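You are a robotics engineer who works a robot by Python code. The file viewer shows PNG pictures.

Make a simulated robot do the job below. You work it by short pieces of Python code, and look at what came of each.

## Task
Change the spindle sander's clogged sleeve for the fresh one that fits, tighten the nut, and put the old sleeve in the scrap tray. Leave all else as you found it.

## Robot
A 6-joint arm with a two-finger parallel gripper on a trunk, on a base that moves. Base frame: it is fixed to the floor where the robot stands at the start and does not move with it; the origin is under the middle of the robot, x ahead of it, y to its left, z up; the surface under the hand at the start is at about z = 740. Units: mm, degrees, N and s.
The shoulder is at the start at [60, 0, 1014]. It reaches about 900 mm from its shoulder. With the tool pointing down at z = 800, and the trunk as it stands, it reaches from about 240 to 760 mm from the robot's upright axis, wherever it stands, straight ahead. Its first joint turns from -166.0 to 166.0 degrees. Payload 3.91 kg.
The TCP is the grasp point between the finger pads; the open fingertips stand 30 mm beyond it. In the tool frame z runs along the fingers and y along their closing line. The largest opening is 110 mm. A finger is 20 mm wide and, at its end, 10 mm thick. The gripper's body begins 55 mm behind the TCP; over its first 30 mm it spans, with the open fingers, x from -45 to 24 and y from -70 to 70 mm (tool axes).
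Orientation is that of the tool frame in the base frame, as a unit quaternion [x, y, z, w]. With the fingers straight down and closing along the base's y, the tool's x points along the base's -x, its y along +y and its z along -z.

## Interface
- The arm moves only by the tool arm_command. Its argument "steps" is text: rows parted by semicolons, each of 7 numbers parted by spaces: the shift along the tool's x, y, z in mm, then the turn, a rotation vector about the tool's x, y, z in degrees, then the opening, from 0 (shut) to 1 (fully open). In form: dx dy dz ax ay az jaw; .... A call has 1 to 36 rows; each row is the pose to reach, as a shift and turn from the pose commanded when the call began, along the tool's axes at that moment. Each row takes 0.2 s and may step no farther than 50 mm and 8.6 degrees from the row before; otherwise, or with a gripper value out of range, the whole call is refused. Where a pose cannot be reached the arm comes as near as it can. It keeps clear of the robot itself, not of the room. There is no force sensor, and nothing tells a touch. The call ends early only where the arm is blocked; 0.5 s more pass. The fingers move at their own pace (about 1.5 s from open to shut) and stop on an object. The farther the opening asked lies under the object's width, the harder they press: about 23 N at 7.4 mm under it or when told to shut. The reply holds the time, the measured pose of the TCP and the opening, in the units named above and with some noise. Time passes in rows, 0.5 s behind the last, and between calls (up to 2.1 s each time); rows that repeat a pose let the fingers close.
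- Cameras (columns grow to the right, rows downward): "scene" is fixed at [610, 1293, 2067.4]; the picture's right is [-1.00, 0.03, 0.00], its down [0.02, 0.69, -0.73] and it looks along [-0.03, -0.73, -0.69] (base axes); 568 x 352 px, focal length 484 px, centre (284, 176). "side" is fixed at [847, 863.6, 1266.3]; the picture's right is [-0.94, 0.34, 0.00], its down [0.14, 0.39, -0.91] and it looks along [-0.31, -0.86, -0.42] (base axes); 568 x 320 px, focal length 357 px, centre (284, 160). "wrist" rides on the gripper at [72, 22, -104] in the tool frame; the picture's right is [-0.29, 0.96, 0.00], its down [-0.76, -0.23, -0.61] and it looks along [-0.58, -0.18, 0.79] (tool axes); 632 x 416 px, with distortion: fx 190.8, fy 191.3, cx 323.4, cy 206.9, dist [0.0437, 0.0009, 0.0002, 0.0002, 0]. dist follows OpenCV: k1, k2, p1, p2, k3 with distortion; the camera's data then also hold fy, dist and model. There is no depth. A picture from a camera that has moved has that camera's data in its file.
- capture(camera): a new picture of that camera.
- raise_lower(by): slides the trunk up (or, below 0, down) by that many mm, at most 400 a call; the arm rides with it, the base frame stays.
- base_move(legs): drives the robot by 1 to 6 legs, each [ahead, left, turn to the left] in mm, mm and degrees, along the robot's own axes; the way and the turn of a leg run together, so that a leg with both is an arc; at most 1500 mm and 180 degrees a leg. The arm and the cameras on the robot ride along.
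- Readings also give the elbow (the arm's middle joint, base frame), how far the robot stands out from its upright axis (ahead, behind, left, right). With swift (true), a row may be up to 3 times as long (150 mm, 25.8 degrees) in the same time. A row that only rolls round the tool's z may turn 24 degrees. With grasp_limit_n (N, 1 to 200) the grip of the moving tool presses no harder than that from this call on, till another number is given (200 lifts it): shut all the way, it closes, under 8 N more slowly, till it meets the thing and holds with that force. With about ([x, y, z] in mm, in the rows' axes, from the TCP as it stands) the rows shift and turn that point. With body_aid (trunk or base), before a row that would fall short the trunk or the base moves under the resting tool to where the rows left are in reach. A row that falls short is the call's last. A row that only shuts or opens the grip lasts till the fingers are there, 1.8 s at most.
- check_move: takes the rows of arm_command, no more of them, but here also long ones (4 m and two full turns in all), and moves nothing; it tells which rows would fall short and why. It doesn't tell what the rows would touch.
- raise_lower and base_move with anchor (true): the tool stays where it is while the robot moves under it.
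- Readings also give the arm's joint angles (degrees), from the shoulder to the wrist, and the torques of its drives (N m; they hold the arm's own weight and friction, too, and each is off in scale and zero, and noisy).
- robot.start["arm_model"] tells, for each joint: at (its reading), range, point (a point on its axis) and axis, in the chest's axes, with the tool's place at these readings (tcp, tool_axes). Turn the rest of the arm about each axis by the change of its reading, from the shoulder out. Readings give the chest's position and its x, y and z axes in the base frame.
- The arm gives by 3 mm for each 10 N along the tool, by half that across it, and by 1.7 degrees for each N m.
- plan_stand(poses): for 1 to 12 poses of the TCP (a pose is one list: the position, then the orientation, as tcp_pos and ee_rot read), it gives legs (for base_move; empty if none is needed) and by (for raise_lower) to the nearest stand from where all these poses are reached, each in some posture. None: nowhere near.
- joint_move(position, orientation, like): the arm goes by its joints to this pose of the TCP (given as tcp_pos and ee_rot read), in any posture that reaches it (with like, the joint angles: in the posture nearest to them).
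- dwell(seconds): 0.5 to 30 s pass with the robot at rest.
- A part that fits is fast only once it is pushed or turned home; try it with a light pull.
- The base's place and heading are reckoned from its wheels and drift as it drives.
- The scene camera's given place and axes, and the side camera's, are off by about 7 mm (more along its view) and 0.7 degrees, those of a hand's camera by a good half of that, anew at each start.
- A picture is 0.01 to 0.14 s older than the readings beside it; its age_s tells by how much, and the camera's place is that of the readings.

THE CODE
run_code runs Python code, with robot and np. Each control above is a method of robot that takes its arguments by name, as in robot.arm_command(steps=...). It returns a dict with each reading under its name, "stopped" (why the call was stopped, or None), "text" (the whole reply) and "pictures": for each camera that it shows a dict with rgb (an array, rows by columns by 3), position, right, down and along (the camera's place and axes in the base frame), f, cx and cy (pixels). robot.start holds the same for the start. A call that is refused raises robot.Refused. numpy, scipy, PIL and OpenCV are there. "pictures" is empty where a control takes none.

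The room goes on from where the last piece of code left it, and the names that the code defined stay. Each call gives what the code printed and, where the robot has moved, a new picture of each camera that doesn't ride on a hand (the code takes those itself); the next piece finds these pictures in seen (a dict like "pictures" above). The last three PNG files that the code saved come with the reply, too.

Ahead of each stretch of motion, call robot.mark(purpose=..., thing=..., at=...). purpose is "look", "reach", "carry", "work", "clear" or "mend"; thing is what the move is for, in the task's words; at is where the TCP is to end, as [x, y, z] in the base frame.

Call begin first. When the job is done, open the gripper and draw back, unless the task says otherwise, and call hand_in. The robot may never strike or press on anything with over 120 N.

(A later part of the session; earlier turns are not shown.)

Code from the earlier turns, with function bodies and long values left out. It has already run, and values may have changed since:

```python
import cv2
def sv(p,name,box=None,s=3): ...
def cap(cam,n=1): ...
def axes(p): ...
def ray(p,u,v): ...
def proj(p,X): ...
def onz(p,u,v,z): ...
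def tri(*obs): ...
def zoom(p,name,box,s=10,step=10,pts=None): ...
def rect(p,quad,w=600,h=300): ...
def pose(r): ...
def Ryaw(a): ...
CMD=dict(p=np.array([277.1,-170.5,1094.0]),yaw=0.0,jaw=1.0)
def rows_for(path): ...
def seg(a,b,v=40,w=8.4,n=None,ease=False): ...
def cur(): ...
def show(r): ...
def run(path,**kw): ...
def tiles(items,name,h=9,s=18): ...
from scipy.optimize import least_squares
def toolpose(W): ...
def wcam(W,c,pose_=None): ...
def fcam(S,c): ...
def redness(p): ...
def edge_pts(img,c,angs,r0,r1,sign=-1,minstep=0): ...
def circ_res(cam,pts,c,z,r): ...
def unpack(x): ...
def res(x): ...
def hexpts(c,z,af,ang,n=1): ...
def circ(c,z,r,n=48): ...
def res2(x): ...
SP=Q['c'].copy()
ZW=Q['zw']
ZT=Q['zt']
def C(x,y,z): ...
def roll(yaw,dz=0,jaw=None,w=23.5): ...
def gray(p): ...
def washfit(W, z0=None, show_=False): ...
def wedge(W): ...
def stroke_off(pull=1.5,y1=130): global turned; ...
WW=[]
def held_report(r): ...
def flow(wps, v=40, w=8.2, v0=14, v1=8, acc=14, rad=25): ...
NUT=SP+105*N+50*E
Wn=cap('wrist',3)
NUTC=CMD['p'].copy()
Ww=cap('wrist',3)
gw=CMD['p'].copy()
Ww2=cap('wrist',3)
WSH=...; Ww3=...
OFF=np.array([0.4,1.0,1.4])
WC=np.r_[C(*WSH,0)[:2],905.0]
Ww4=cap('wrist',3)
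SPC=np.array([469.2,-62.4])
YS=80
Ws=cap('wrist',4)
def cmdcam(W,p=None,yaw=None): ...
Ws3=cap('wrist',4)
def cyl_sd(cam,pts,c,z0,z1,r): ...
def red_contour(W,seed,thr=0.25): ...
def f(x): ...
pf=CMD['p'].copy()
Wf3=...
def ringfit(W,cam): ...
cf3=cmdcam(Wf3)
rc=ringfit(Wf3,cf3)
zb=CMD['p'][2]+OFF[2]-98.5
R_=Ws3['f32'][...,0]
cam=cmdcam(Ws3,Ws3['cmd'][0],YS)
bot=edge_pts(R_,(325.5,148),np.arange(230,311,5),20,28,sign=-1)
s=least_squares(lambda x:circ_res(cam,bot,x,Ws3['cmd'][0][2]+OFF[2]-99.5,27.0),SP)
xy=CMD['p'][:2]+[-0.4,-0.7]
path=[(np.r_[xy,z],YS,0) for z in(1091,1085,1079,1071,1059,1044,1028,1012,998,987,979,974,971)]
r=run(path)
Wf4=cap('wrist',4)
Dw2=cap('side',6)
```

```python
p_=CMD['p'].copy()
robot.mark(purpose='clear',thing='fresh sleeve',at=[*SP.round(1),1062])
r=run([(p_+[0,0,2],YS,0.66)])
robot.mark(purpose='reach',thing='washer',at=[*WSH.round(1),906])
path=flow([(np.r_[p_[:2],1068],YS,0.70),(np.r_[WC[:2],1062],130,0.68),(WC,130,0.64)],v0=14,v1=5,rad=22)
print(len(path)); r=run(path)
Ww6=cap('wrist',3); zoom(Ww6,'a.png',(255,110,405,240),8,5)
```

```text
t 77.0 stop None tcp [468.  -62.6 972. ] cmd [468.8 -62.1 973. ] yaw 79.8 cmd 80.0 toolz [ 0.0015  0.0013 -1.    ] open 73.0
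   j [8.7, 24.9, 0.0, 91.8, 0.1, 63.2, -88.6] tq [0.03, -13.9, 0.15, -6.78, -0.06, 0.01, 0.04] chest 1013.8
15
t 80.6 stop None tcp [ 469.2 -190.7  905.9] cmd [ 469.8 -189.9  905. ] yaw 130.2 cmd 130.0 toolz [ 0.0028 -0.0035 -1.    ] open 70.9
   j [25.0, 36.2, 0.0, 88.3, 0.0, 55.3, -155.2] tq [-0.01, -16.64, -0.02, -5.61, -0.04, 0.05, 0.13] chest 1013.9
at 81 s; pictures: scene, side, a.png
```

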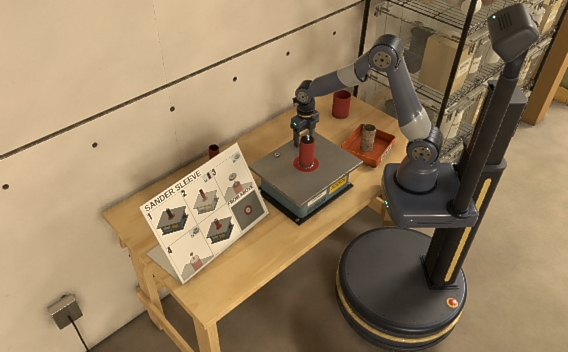

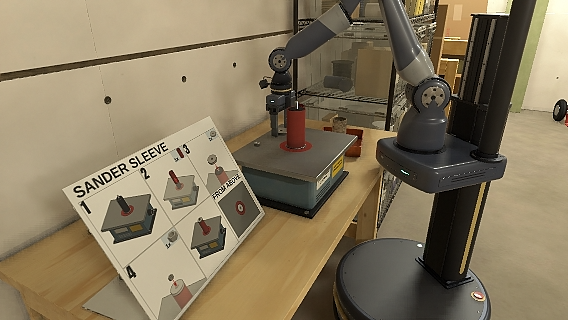

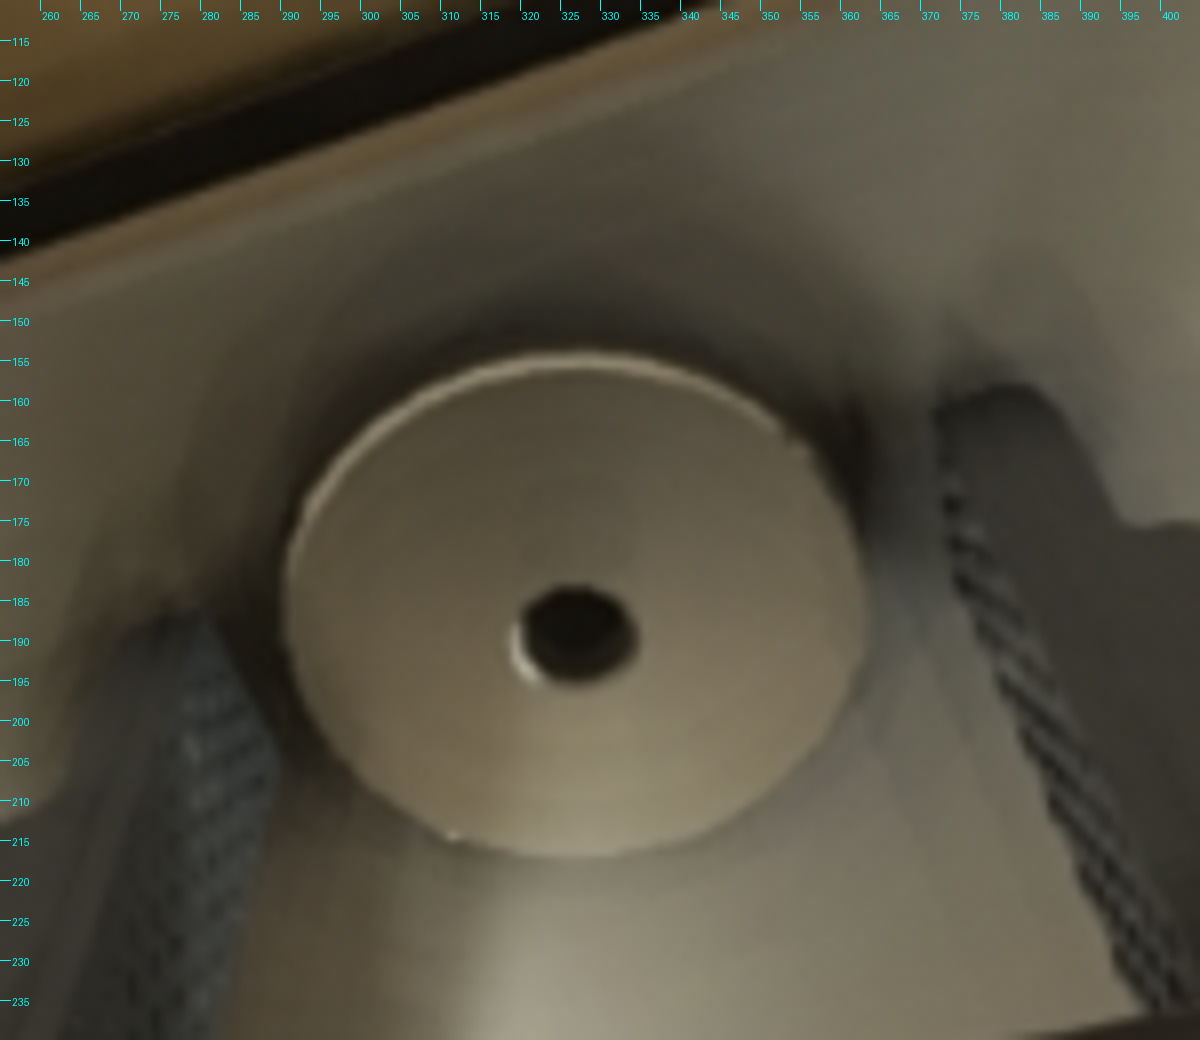

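```python
r=run([(WC,130,0.0)])
robot.mark(purpose='carry',thing='washer',at=[*SP.round(1),1022])
SPC=np.array([469.0,-62.4])
path=flow([(np.r_[WC[:2],1068],130,0),(np.r_[SPC,1068],130,0),(np.r_[SPC,1047],130,0)],v0=8,v1=4,rad=30)
print(len(path)); r=run(path)
Ww7=cap('wrist',4); Ww7['cmd']=cur()
zoom(Ww7,'a.png',(275,80,385,230),8,5)
print('now',ringfit(Ww7,cmdcam(Ww7)).round(2))
print('ref on stud',ringfit(Ww2,cmdcam(Ww2,gw,130)).round(2),'cmd',gw)
print('ref open',ringfit(Ww,cmdcam(Ww,gw,130)).round(2))
print('ref lifted',ringfit(Ww3,cmdcam(Ww3,gw+[0,0,32],130)).round(2))
def holec(W,c=(327.5,188.7),r0=4,r1=10):
    e=edge_pts(gray(W),c,np.arange(0,360,12),r0,r1,sign=1); return np.round(cv2.fitEllipse(e.astype(np.float32))[0],2)
print(holec(Ww3),holec(Ww4),holec(Ww7),wedge(Ww2),wedge(Ww3),wedge(Ww7))
```

```text
t 81.6 stop None tcp [ 469.3 -190.7  906.4] cmd [ 469.8 -189.9  905. ] yaw 130.2 cmd 130.0 toolz [ 0.0028 -0.0035 -1.    ] open 55.4
   j [25.0, 36.1, 0.0, 88.3, 0.0, 55.4, -155.2] tq [-0.05, -15.8, -0.16, -5.25, 0.05, 0.02, 0.04] chest 1013.9
11
t 84.3 stop None tcp [ 468.1  -61.6 1048. ] cmd [ 469.   -62.4 1047. ] yaw 130.2 cmd 130.0 toolz [ 0.0028 -0.0035 -1.    ] open 55.4
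   j [8.6, 19.8, 0.0, 84.8, -0.1, 75.2, -138.8] tq [-0.22, -12.65, 0.15, -7.34, -0.15, -0.04, 0.08] chest 1013.9
now [469.28 -61.31]
ref on stud [469.51 -62.1 ] cmd [ 468.6  -62.9 1021. ]
ref open [470.15 -62.08]
ref lifted [470.16 -62.34]
[327.87 188.87] [327.86 188.81] [327.72 188.76] 153.85 153.85 153.7
at 84 s; pictures: scene, side, a.png
```

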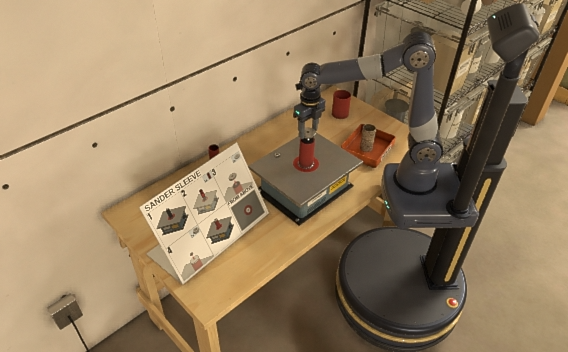

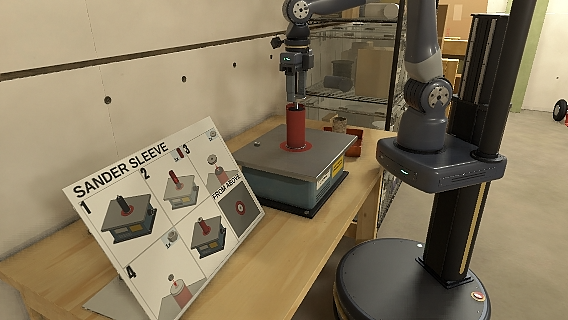

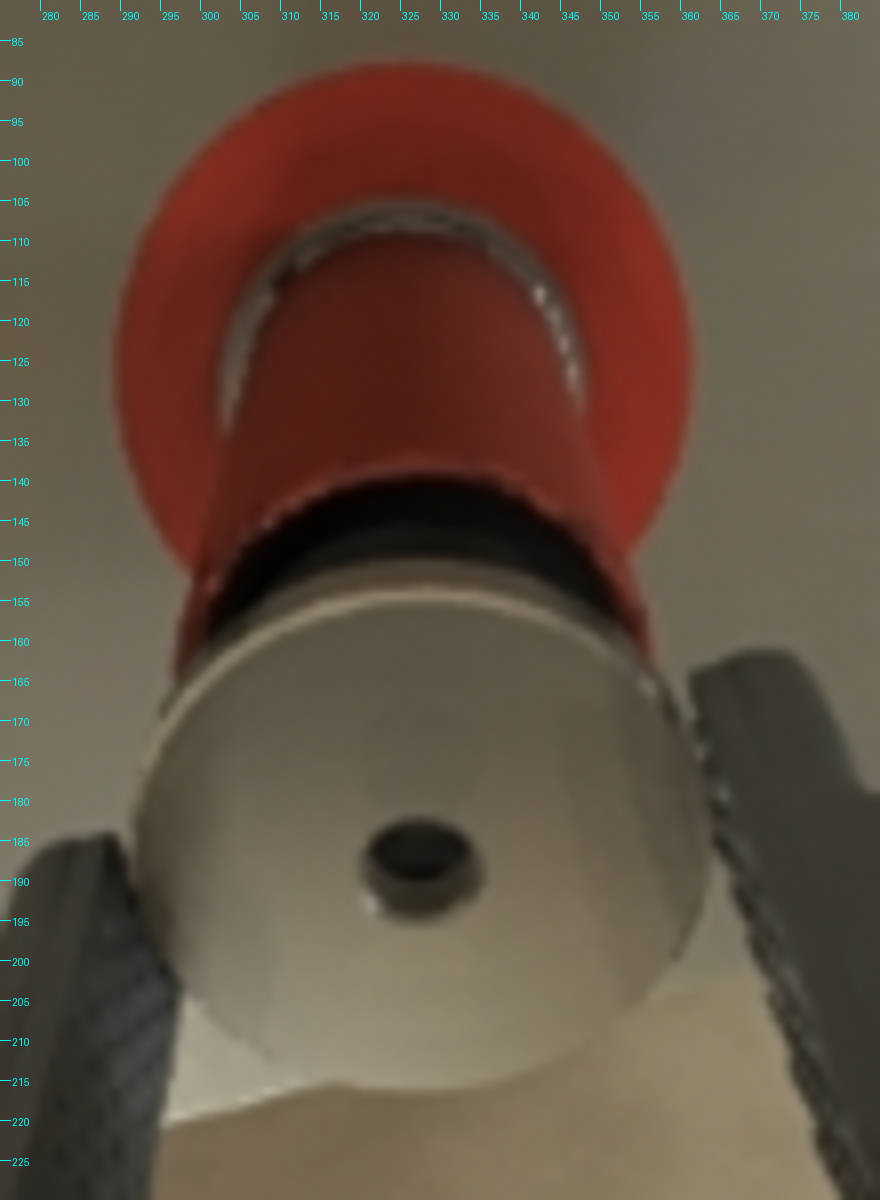

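```python
xy=CMD['p'][:2]+[-0.45,0.2]
r=run([(np.r_[xy,z],130,0) for z in(1045,1043,1041,1038.5)])
Ww8=cap('wrist',3); print(toolpose(Ww8)[0].round(2),holec(Ww8),wedge(Ww8)); zoom(Ww8,'a.png',(275,80,385,230),8,5)
if r['joint torques'][3]<-6.6 and (r['tcp_pos'][2]+toolpose(Ww8)[0][2])/2<1041.3:
    r=run([(np.r_[xy,z],130,0) for z in(1034,1028,1023,1020)])
    Ww9=cap('wrist',3); print(toolpose(Ww9)[0].round(2),wedge(Ww9)); zoom(Ww9,'b.png',(255,110,405,240),8,5)
```

```text
t 85.3 stop None tcp [ 469.4  -62.  1039.5] cmd [ 468.6  -62.2 1038.5] yaw 130.2 cmd 130.0 toolz [ 1.8e-03 -8.0e-04 -1.0e+00] open 55.4
   j [8.6, 20.3, 0.0, 85.6, -0.1, 73.9, -138.8] tq [0.07, -13.15, -0.07, -7.63, -0.07, -0.08, 0.02] chest 1013.9
[ 471.8   -61.41 1039.35] [327.73 188.63] 153.7
t 86.4 stop None tcp [ 467.7  -62.5 1020.9] cmd [ 468.6  -62.2 1020. ] yaw 130.2 cmd 130.0 toolz [ 1.8e-03 -8.0e-04 -1.0e+00] open 55.4
   j [8.7, 21.4, 0.0, 87.6, -0.1, 70.9, -138.9] tq [0.75, -11.88, -0.04, -6.8, -0.04, -0.17, 0.03] chest 1013.9
[ 468.43  -61.   1020.74] 153.7
at 86 s; pictures: scene, side, a.png, b.png
```

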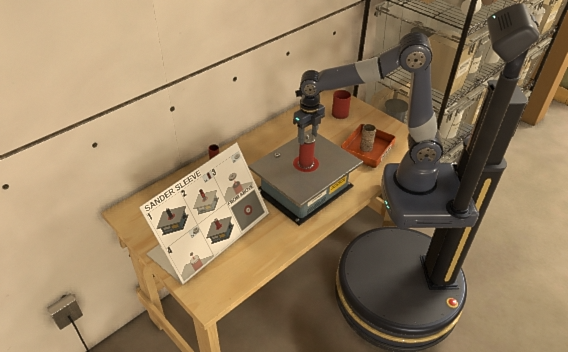

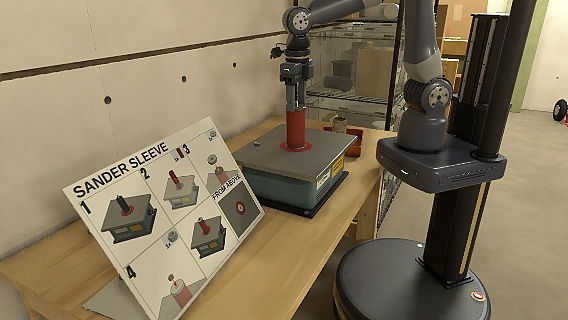

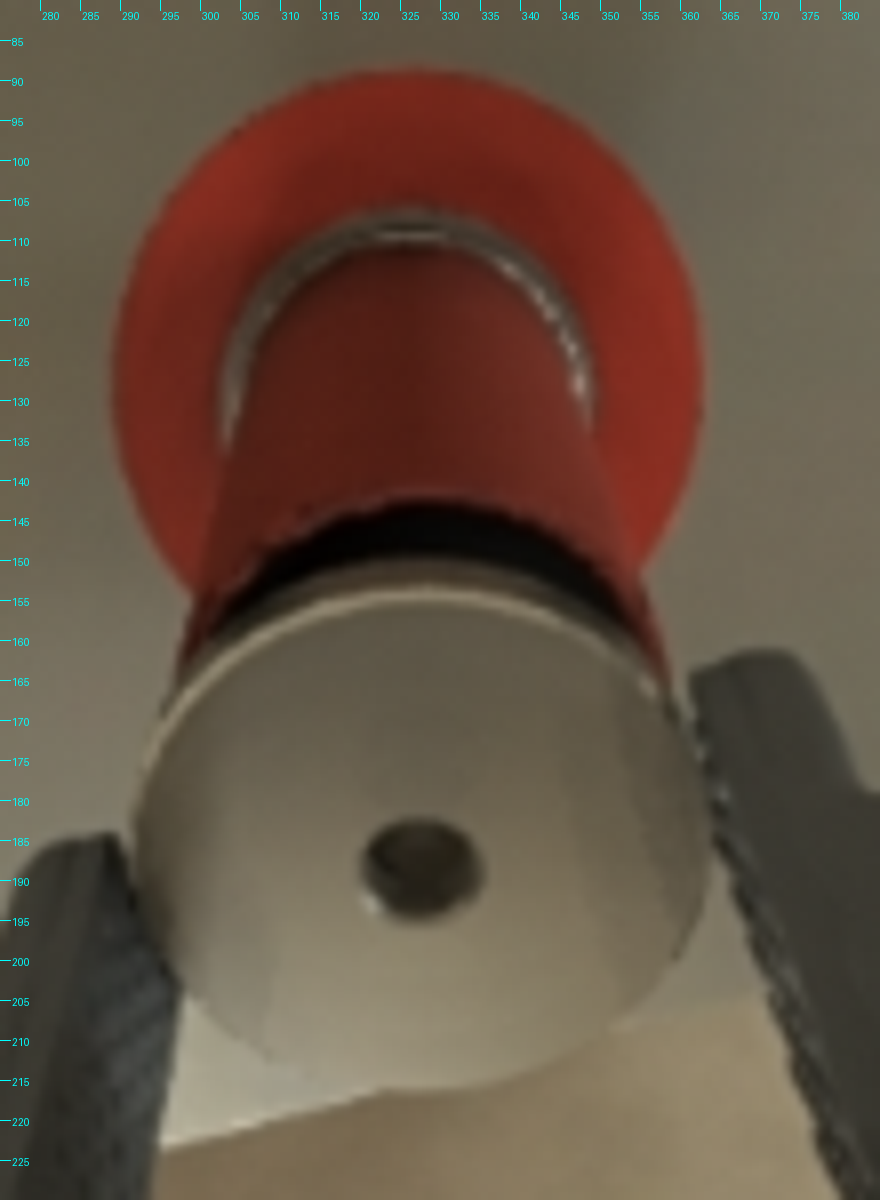

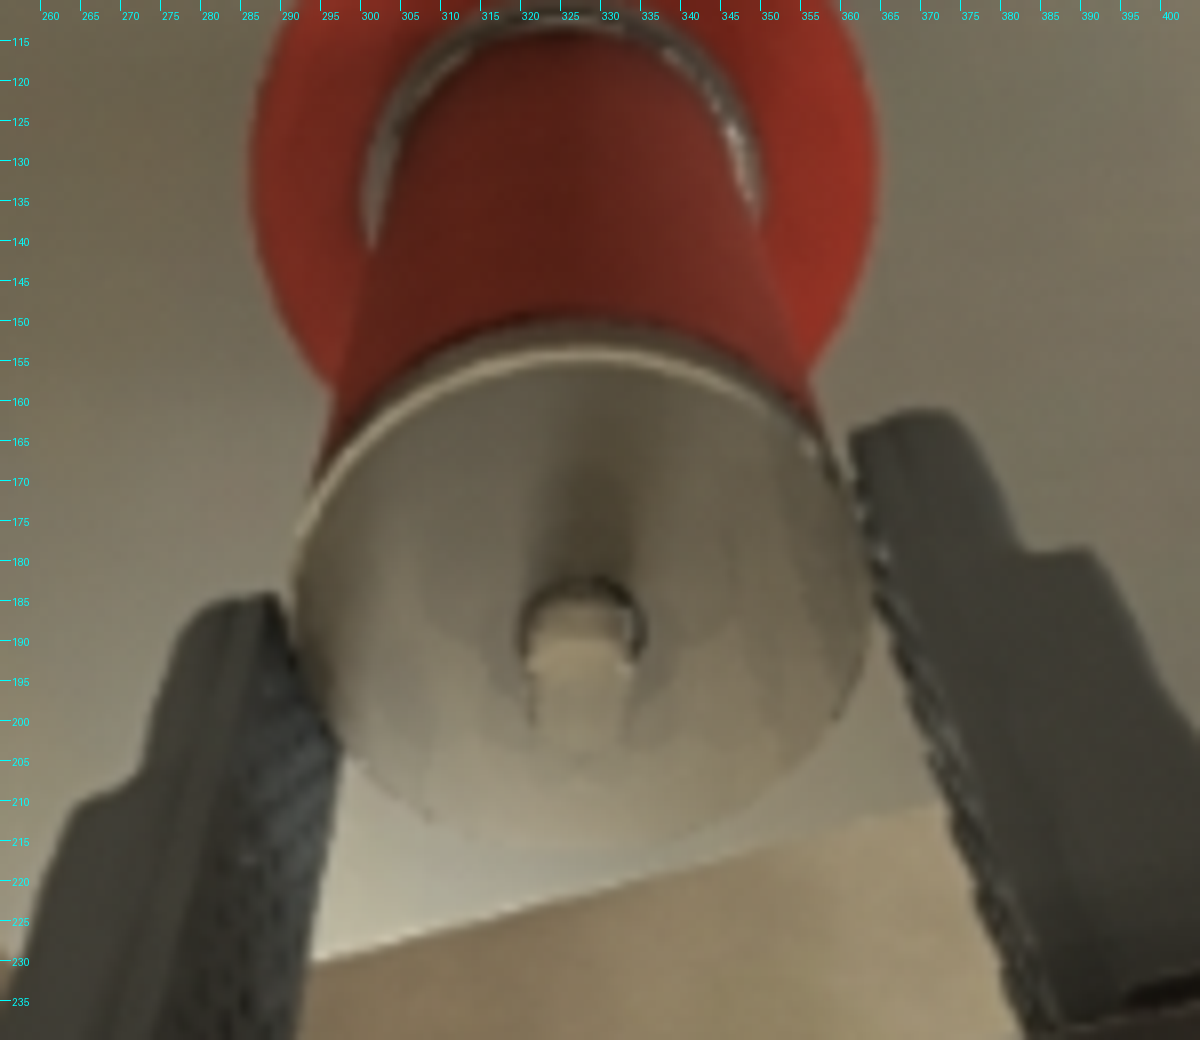

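```python
p_=CMD['p'].copy()
robot.mark(purpose='clear',thing='washer',at=[*SP.round(1),1062])
r=run([(p_+[0,0,0.8],130,0.63)])
robot.mark(purpose='reach',thing='nut',at=[*NUT.round(1),905.5])
NG=NUTC+[0,0,-0.5]
path=flow([(np.r_[p_[:2],1068],130,0.63),(np.r_[NG[:2],1062],130,0.45),(NG,130,0.25)],v0=12,v1=4,rad=22)
print(len(path)); r=run(path)
Wn3=cap('wrist',3); zoom(Wn3,'a.png',(285,150,365,230),12,5)
print(holec(Wn,(327,188),3,9),holec(Wn3,(327,188),3,9))
```

```text
t 87.0 stop None tcp [ 469.3  -61.7 1021.2] cmd [ 468.6  -62.2 1020.8] yaw 130.2 cmd 130.0 toolz [ 1.8e-03 -8.0e-04 -1.0e+00] open 69.4
   j [8.6, 21.4, 0.0, 87.5, -0.1, 71.0, -138.8] tq [0.18, -12.4, -0.1, -7.31, -0.07, 0.03, 0.07] chest 1013.9
11
t 89.5 stop None tcp [ 576.4 -106.2  904.3] cmd [ 576.4 -107.   904.3] yaw 130.1 cmd 130.0 toolz [ 0. -0. -1.] open 26.9
   j [11.8, 45.9, 0.0, 70.9, 0.1, 63.1, -141.9] tq [-0.52, -19.2, -0.33, -6.24, -0.1, -0.12, 0.12] chest 1013.9
[327.36 187.94] [327.68 188.97]
at 90 s; pictures: scene, side, a.png
```

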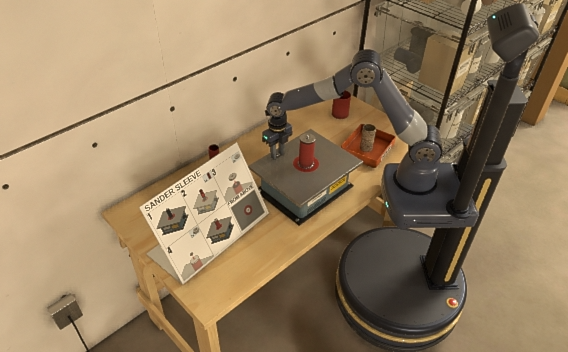

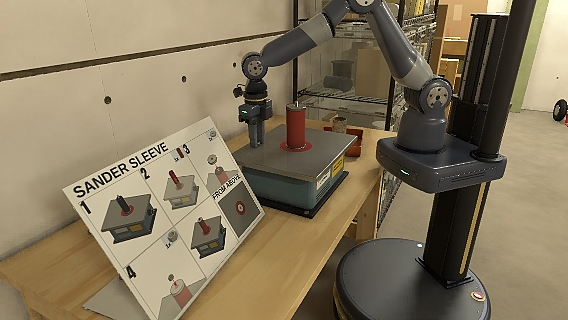

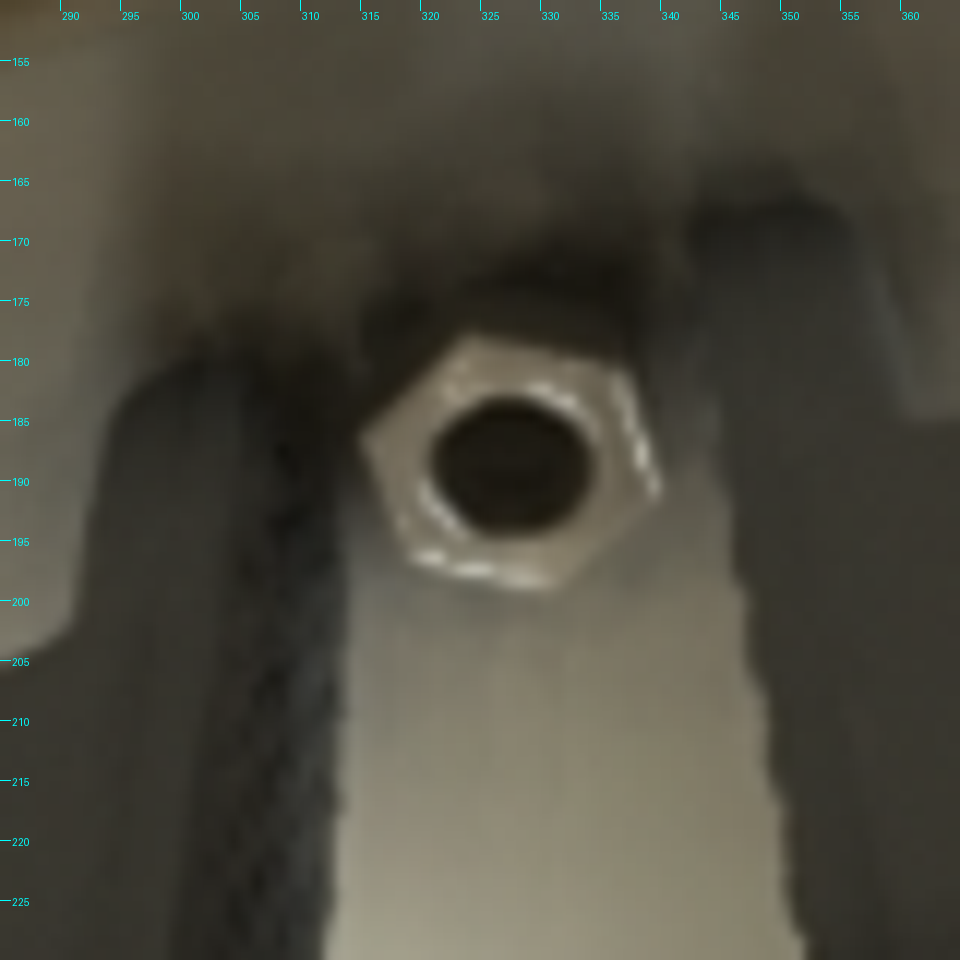

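```python
r=run([(NG,130,0.0)])
robot.mark(purpose='carry',thing='nut',at=[*SP.round(1),1036])
SPC=np.array([468.8,-62.4])
path=flow([(np.r_[NG[:2],1066],130,0),(np.r_[SPC,1066],130,0),(np.r_[SPC,1045],130,0)],v0=8,v1=4,rad=28)
print(len(path)); r=run(path)
Wn4=cap('wrist',4); Wn4['cmd']=cur()
zoom(Wn4,'a.png',(280,120,375,215),12,5)
print(holec(Wn4,(327,188),3,9),wedge(Wn4))
def washc(W,cam):
    c=proj(cam,np.r_[SP,ZW])[0]; rr=np.linalg.norm(proj(cam,circ(SP,ZW,27.87))-c,axis=1)
    wa=edge_pts(gray(W),c,np.arange(215,326,5),rr.min()-3,rr.max()+3,sign=-1)
    return least_squares(lambda x:circ_res(cam,wa,x,ZW,27.87),SP,loss='soft_l1',f_scale=0.3).x
ref=np.array([468.6,-62.9,1038.35])
for W,p in((WW[-1],ref),(WW[-2],ref-[0,0,3]),(Wn4,CMD['p'])):
    cam=cmdcam(W,p,130); print((ringfit(W,cam)-p[:2]).round(2),(washc(W,cam)-p[:2]).round(2),holec(W,(327,188),3,9))
```

```text
t 90.3 stop None tcp [ 576.2 -105.9  904.4] cmd [ 576.4 -107.   904.3] yaw 130.1 cmd 130.0 toolz [ 0. -0. -1.] open 16.3
   j [11.7, 45.9, 0.0, 71.0, 0.0, 63.2, -141.9] tq [0.0, -18.44, 0.01, -5.98, -0.1, -0.06, 0.06] chest 1013.9
10
t 92.7 stop None tcp [ 468.5  -62.9 1046.3] cmd [ 468.8  -62.4 1045. ] yaw 130.1 cmd 130.0 toolz [ 0. -0. -1.] open 16.3
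   j [8.8, 19.9, 0.0, 85.1, 0.0, 75.0, -138.9] tq [0.24, -12.44, -0.28, -7.93, -0.06, -0.05, 0.05] chest 1013.9
[327.76 188.86] 141.15
[1.24 0.69] [1.54 0.99] [327.43 188.38]
[1.2  0.36] [1.51 0.5 ] [327.19 188.01]
[1.12 1.1 ] [0.96 1.64] [327.76 188.86]
at 93 s; pictures: scene, side, a.png
```

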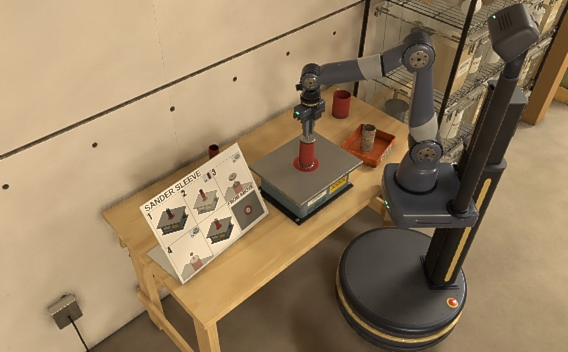

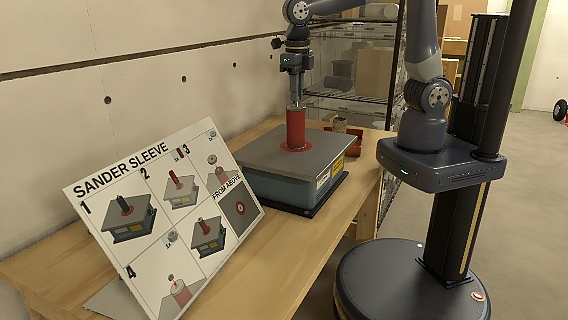

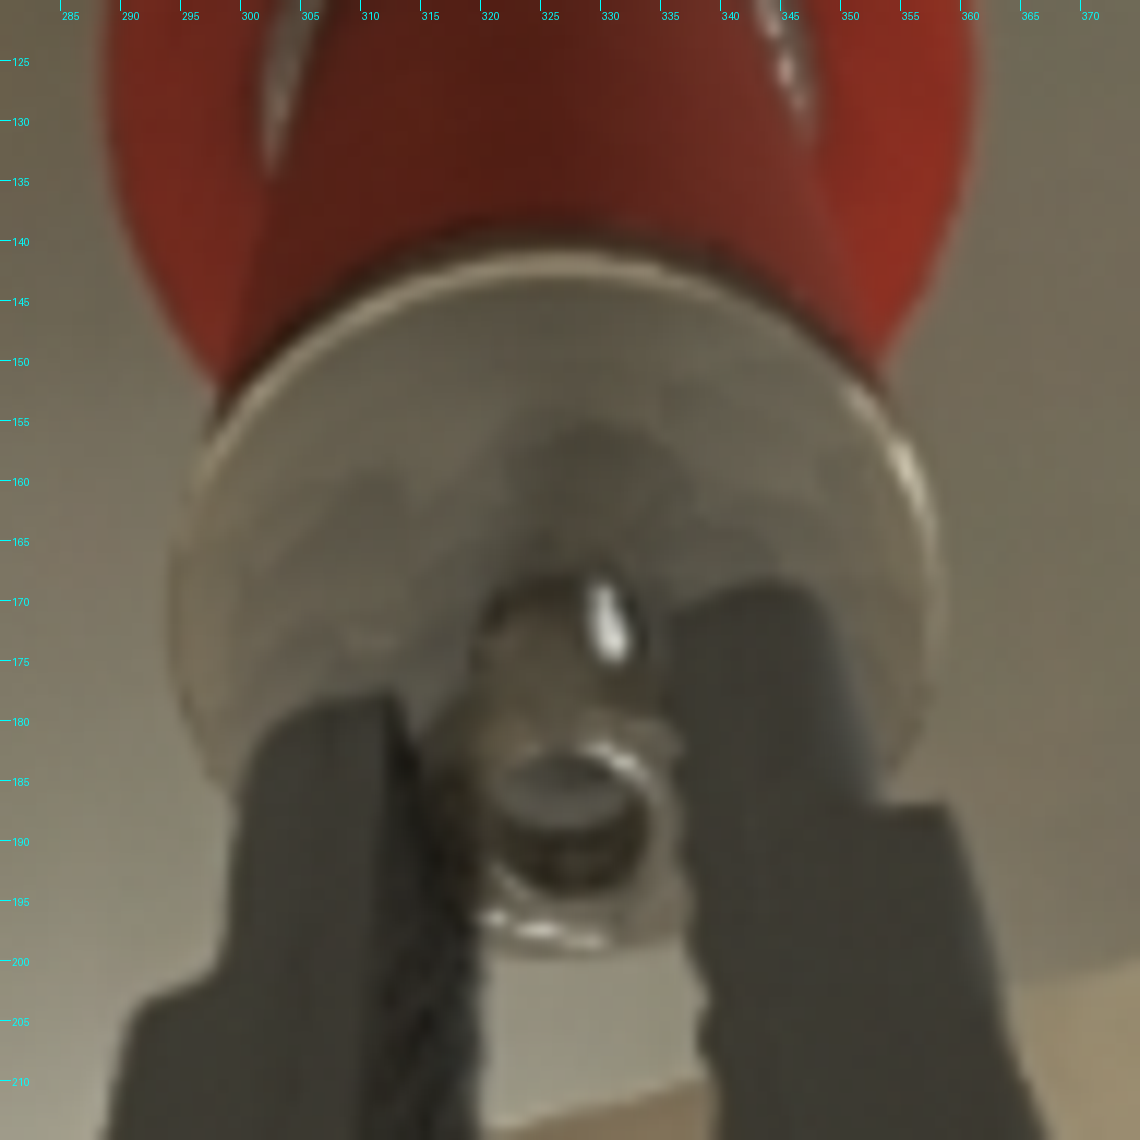

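```python
xy=CMD['p'][:2]+[-0.1,0.15]
r=run([(np.r_[xy,z],130,0) for z in(1043,1041,1038.5,1036,1033.5,1031.5)])
Wn5=cap('wrist',3); print(toolpose(Wn5)[0].round(2),wedge(Wn5)); zoom(Wn5,'a.png',(280,120,375,215),12,5)
```

```text
t 94.0 stop None tcp [ 468.1  -61.5 1033.8] cmd [ 468.7  -62.2 1031.5] yaw 130.1 cmd 130.0 toolz [ 0. -0. -1.] open 16.3
   j [8.7, 20.6, 0.0, 86.2, 0.0, 73.2, -138.8] tq [1.28, -10.35, 0.26, -6.92, -0.26, -0.44, -0.01] chest 1014.0
[ 470.02  -61.15 1035.54] 145.8
at 94 s; pictures: scene, side, a.png
```

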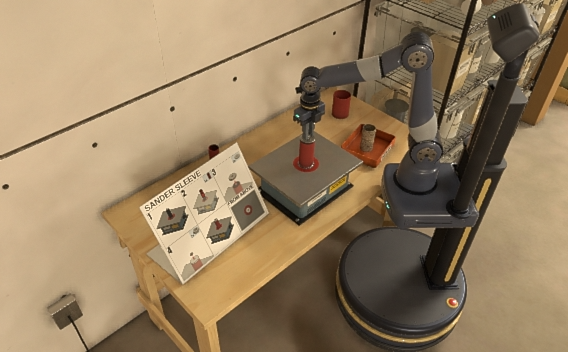

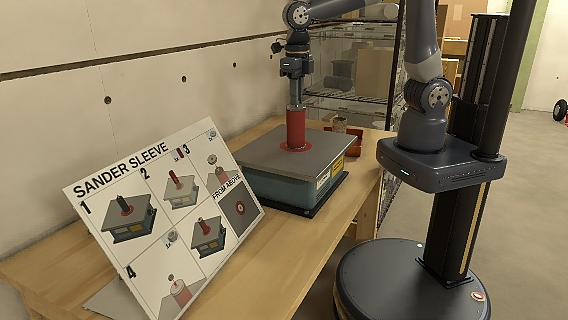

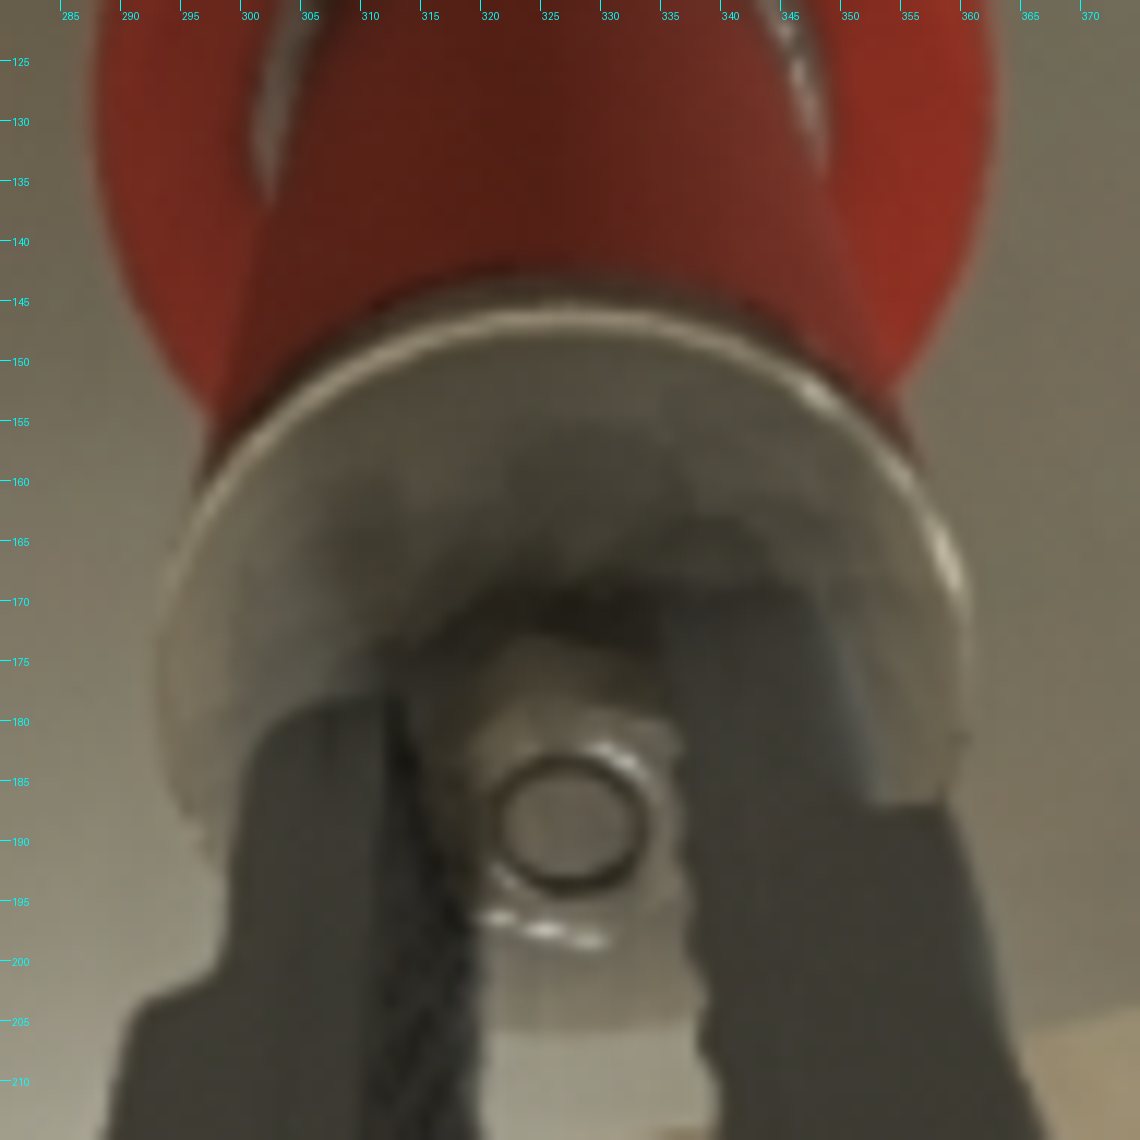

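```python
robot.mark(purpose='work',thing='nut',at=[*SP.round(1),1028])
XY=np.array([468.8,-62.4]); ZT0=1032.6; on=0
def stroke_on(y1=-170,regrip=True,press=0.8,w=23.5):
    global on
    a=cur(); path=[]; s0=a
    if regrip:
        pb_=np.r_[XY,max(ZT0-on/240,1027.0)]
        path=[(a[0],a[1],0.235)]
        path+=seg(path[-1],(pb_,130,0.235),w=23.5)
        path+=[(pb_,130,0.0)]; s0=path[-1]
    on+=s0[1]-y1
    path+=seg(s0,(np.r_[XY,max(ZT0-on/240-press,1026.6)],y1,0.0),w=w)
    r=run(path); W=cap('wrist',3); WW.append(W); print('   on',on,'edge',wedge(W),'z',toolpose(W)[0][2].round(1)); return r
r=stroke_on(regrip=False,press=1.2); zoom(WW[-1],'a.png',(280,120,375,215),10,5)
if not r['stopped'] and abs(r['opening']-16.4)<0.6:
    r=stroke_on(); zoom(WW[-1],'b.png',(280,120,375,215),10,5)
```

```text
t 97.1 stop None tcp [ 468.5  -61.6 1033.4] cmd [ 468.8  -62.4 1030.1] yaw -170.0 cmd -170.0 toolz [-0.0018 -0.0022 -1.    ] open 16.3
   j [8.7, 20.8, 0.0, 86.2, -0.1, 73.2, 161.3] tq [0.12, -10.18, 0.22, -6.35, 0.27, -0.42, 0.01] chest 1013.9
   on 300 edge 145.95 z 1032.8
t 103.9 stop None tcp [ 468.8  -62.2 1030.5] cmd [ 468.8  -62.4 1029.3] yaw -170.1 cmd -170.0 toolz [-2.e-04  2.e-03 -1.e+00] open 16.3
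   j [8.8, 20.9, 0.0, 86.5, 0.1, 72.6, 161.3] tq [-0.68, -13.02, -0.16, -6.15, -0.01, 0.22, 0.11] chest 1013.9
   on 600 edge 148.6 z 1031.7
at 104 s; pictures: scene, side, a.png, b.png
```

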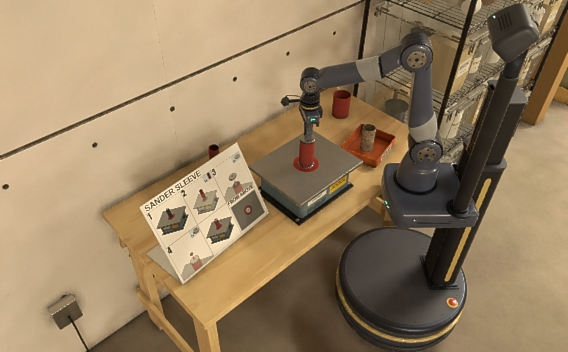

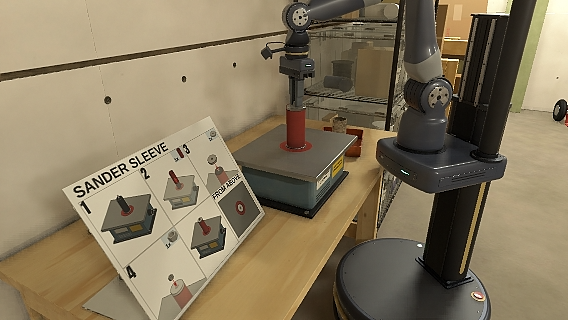

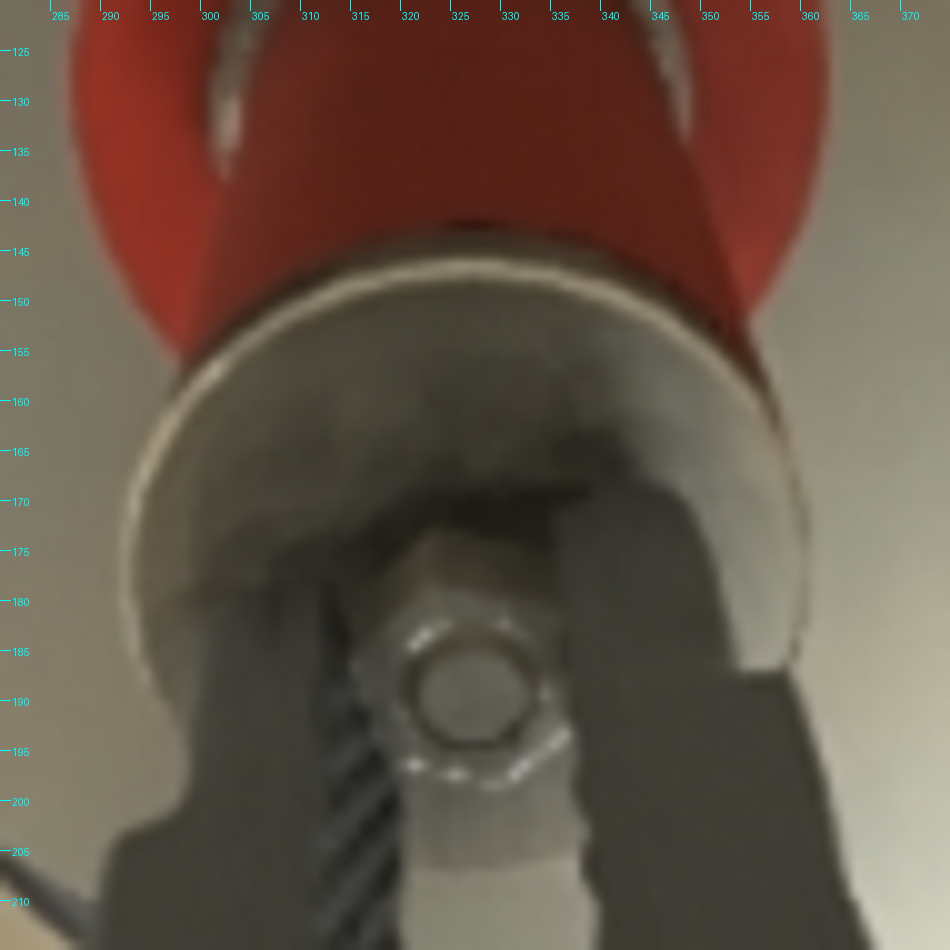

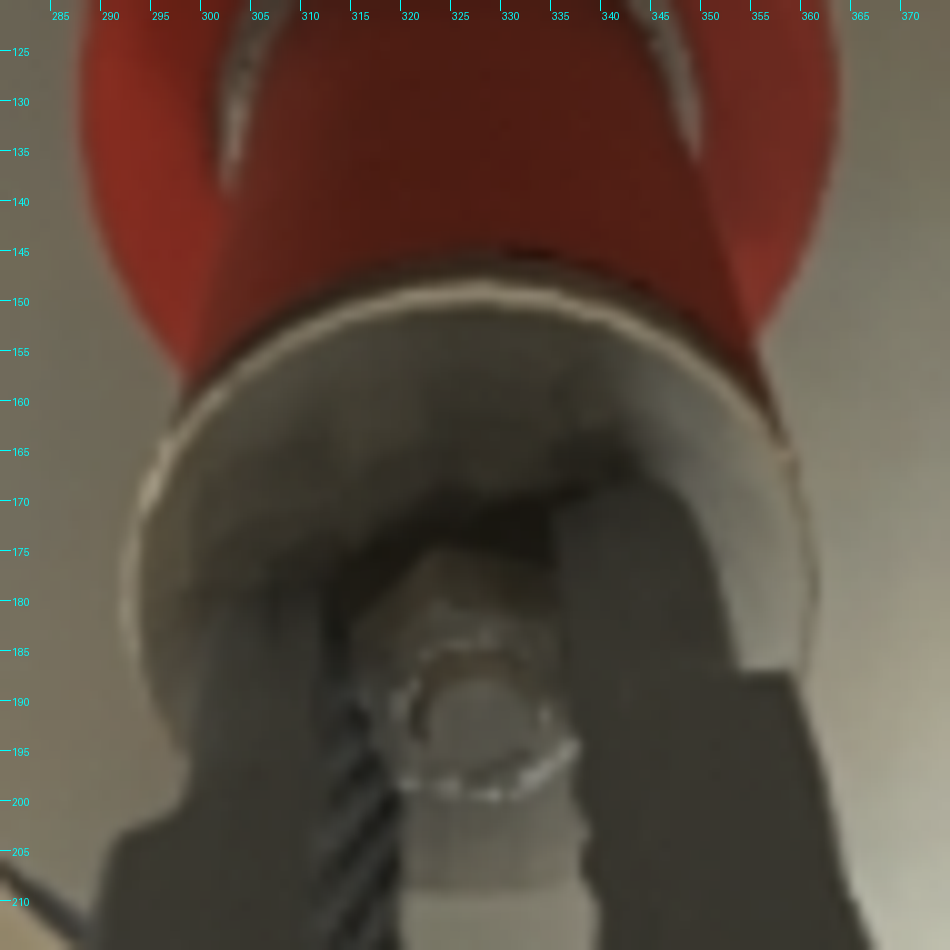

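```python
ZT0=1033.2
r=stroke_on(press=0.4); zoom(WW[-1],'a.png',(280,120,375,215),10,5)
if not r['stopped'] and abs(r['opening']-16.4)<0.5 and r['joint torques'][6]<0.2:
    r=stroke_on(press=0.4); zoom(WW[-1],'b.png',(280,120,375,215),10,5)
```

```text
t 111.0 stop None tcp [ 469.7  -62.5 1030.1] cmd [ 468.8  -62.4 1029. ] yaw -170.1 cmd -170.0 toolz [-8.e-03 -7.e-04 -1.e+00] open 16.3
   j [8.7, 21.0, 0.0, 86.4, -0.1, 72.8, 161.5] tq [-0.84, -12.4, -0.06, -7.46, 0.15, -0.52, 0.06] chest 1013.9
   on 900 edge 148.05 z 1030.5
t 117.9 stop None tcp [ 469.8  -62.4 1029.6] cmd [ 468.8  -62.4 1027.8] yaw -170.1 cmd -170.0 toolz [-2.e-04  2.e-03 -1.e+00] open 16.3
   j [8.7, 21.0, 0.0, 86.6, 0.1, 72.5, 161.2] tq [-0.35, -12.42, 0.11, -6.21, -0.01, 0.31, 0.06] chest 1013.9
   on 1200 edge 149.05 z 1030.1
at 118 s; pictures: scene, side, a.png, b.png
```

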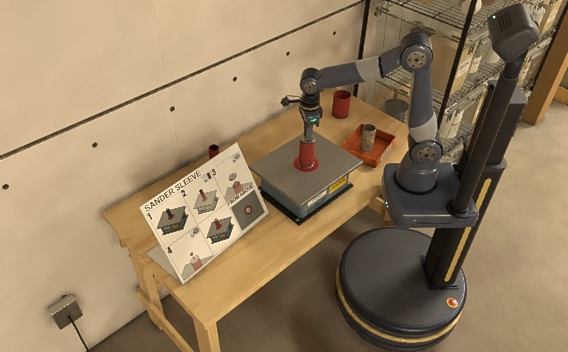

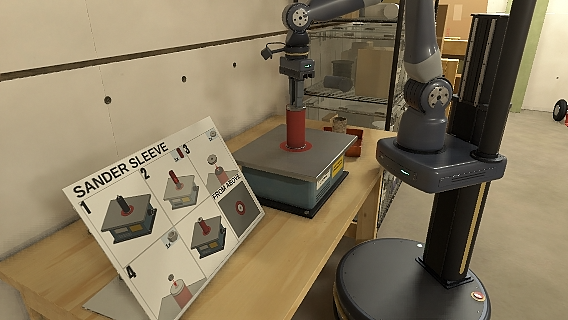

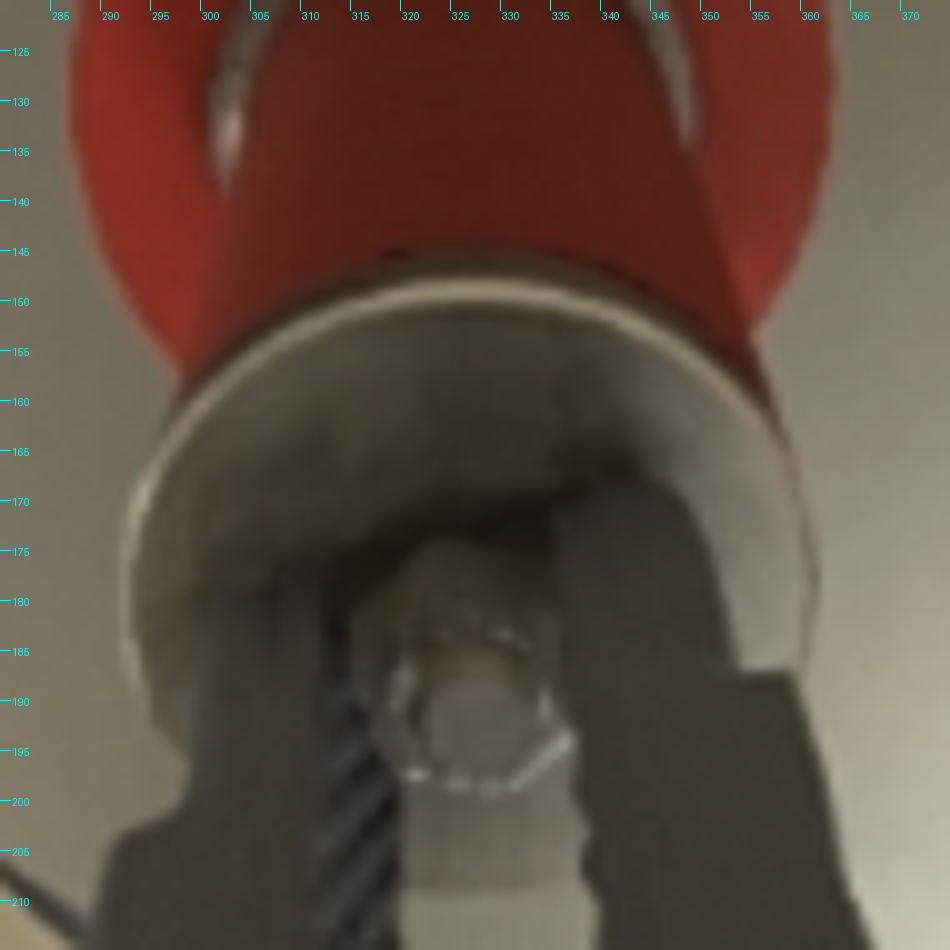

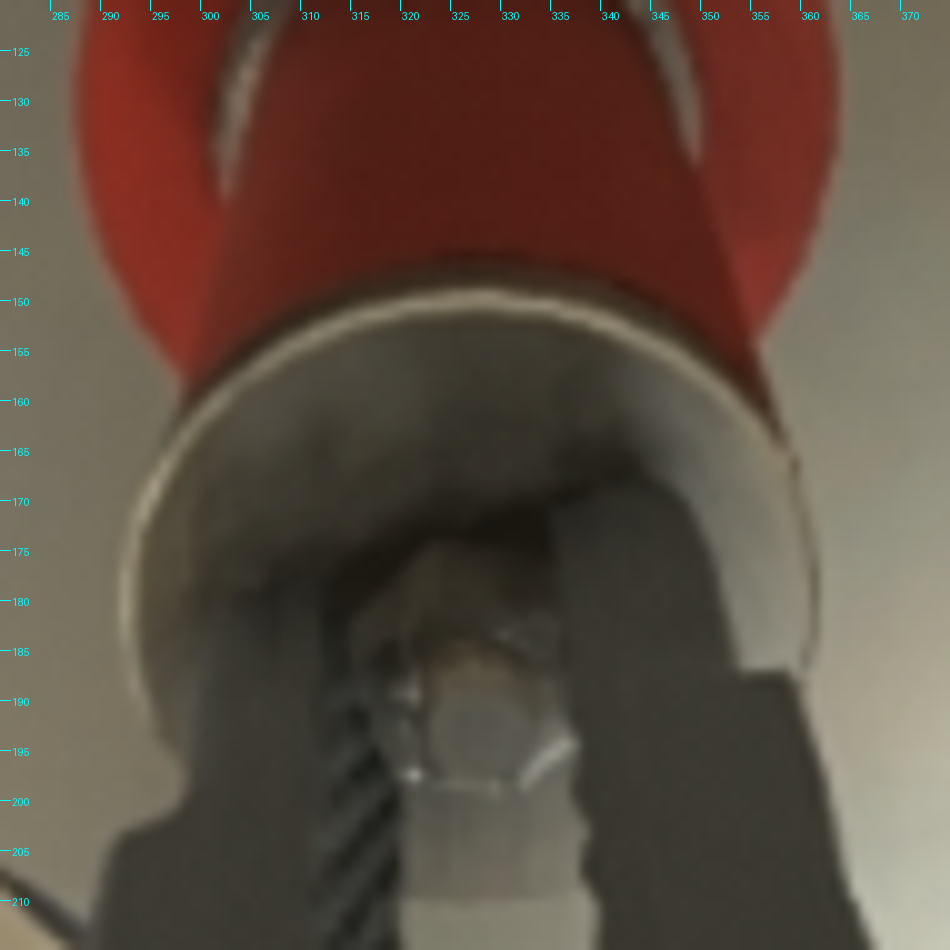

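```python
ZT0=1032.0
r=stroke_on(y1=70,press=0.3,w=20)
def tight(r): return r['stopped'] or r['opening']>16.9 or r['joint torques'][6]>0.22
k=0
while not tight(r) and CMD['yaw']>-160:
    r=stroke_on(y1=max(CMD['yaw']-40,-170),regrip=False,press=0.3,w=14); k+=1
zoom(WW[-1],'a.png',(280,120,375,215),10,5)
```

```text
t 122.8 stop None tcp [ 468.6  -62.3 1028.7] cmd [ 468.8  -62.4 1026.6] yaw 69.8 cmd 70.0 toolz [-0.0023  0.0033 -1.    ] open 16.3
   j [8.7, 21.1, 0.0, 86.6, 0.1, 72.4, -78.6] tq [1.31, -12.97, -0.01, -6.22, -0.51, 0.07, 0.09] chest 1013.9
   on 1260 edge 148.85 z 1028.0
t 123.8 stop None tcp [ 469.   -62.7 1028.5] cmd [ 468.8  -62.4 1026.6] yaw 29.5 cmd 30.0 toolz [-0.001   0.0039 -1.    ] open 16.3
   j [8.8, 21.1, 0.0, 86.6, 0.2, 72.3, -38.6] tq [1.25, -12.03, 0.22, -6.59, -0.55, 0.23, 0.13] chest 1013.9
   on 1300.0 edge 148.6 z 1027.9
t 124.7 stop None tcp [ 469.9  -63.3 1027.8] cmd [ 468.8  -62.4 1026.6] yaw -10.0 cmd -10.0 toolz [ 0.0022  0.0018 -1.    ] open 16.3
   j [8.7, 21.0, 0.0, 86.8, 0.1, 72.1, 1.2] tq [-0.71, -12.37, -0.15, -6.27, -0.07, 0.44, 0.08] chest 1013.9
   on 1340.0 edge 147.9 z 1028.0
t 125.7 stop None tcp [ 469.6  -63.6 1027.8] cmd [ 468.8  -62.4 1026.6] yaw -50.1 cmd -50.0 toolz [ 0.0019 -0.0053 -1.    ] open 16.3
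   j [8.7, 21.0, 0.0, 86.8, -0.1, 72.1, 41.4] tq [-0.61, -11.89, 0.1, -6.39, 0.29, 0.59, 0.09] chest 1013.9
   on 1380.0 edge 147.5 z 1027.7
t 126.6 stop None tcp [ 468.9  -62.8 1028.8] cmd [ 468.8  -62.4 1026.6] yaw -90.0 cmd -90.0 toolz [ 0.     -0.0028 -1.    ] open 16.3
   j [8.7, 21.0, 0.0, 86.8, -0.2, 72.2, 81.5] tq [-0.45, -12.5, 0.13, -5.99, 0.18, 0.35, 0.09] chest 1013.9
   on 1420.0 edge 147.95 z 1028.7
t 127.6 stop None tcp [ 469.6  -62.6 1028.2] cmd [ 468.8  -62.4 1026.6] yaw -129.4 cmd -130.0 toolz [-0.0054 -0.0026 -1.    ] open 17.0
   j [8.6, 21.2, 0.0, 86.5, -0.2, 72.5, 120.9] tq [0.49, -11.9, -0.23, -6.74, 0.13, -0.21, 0.42] chest 1013.9
   on 1460.0 edge 148.75 z 1028.0
at 128 s; pictures: scene, side, a.png
```

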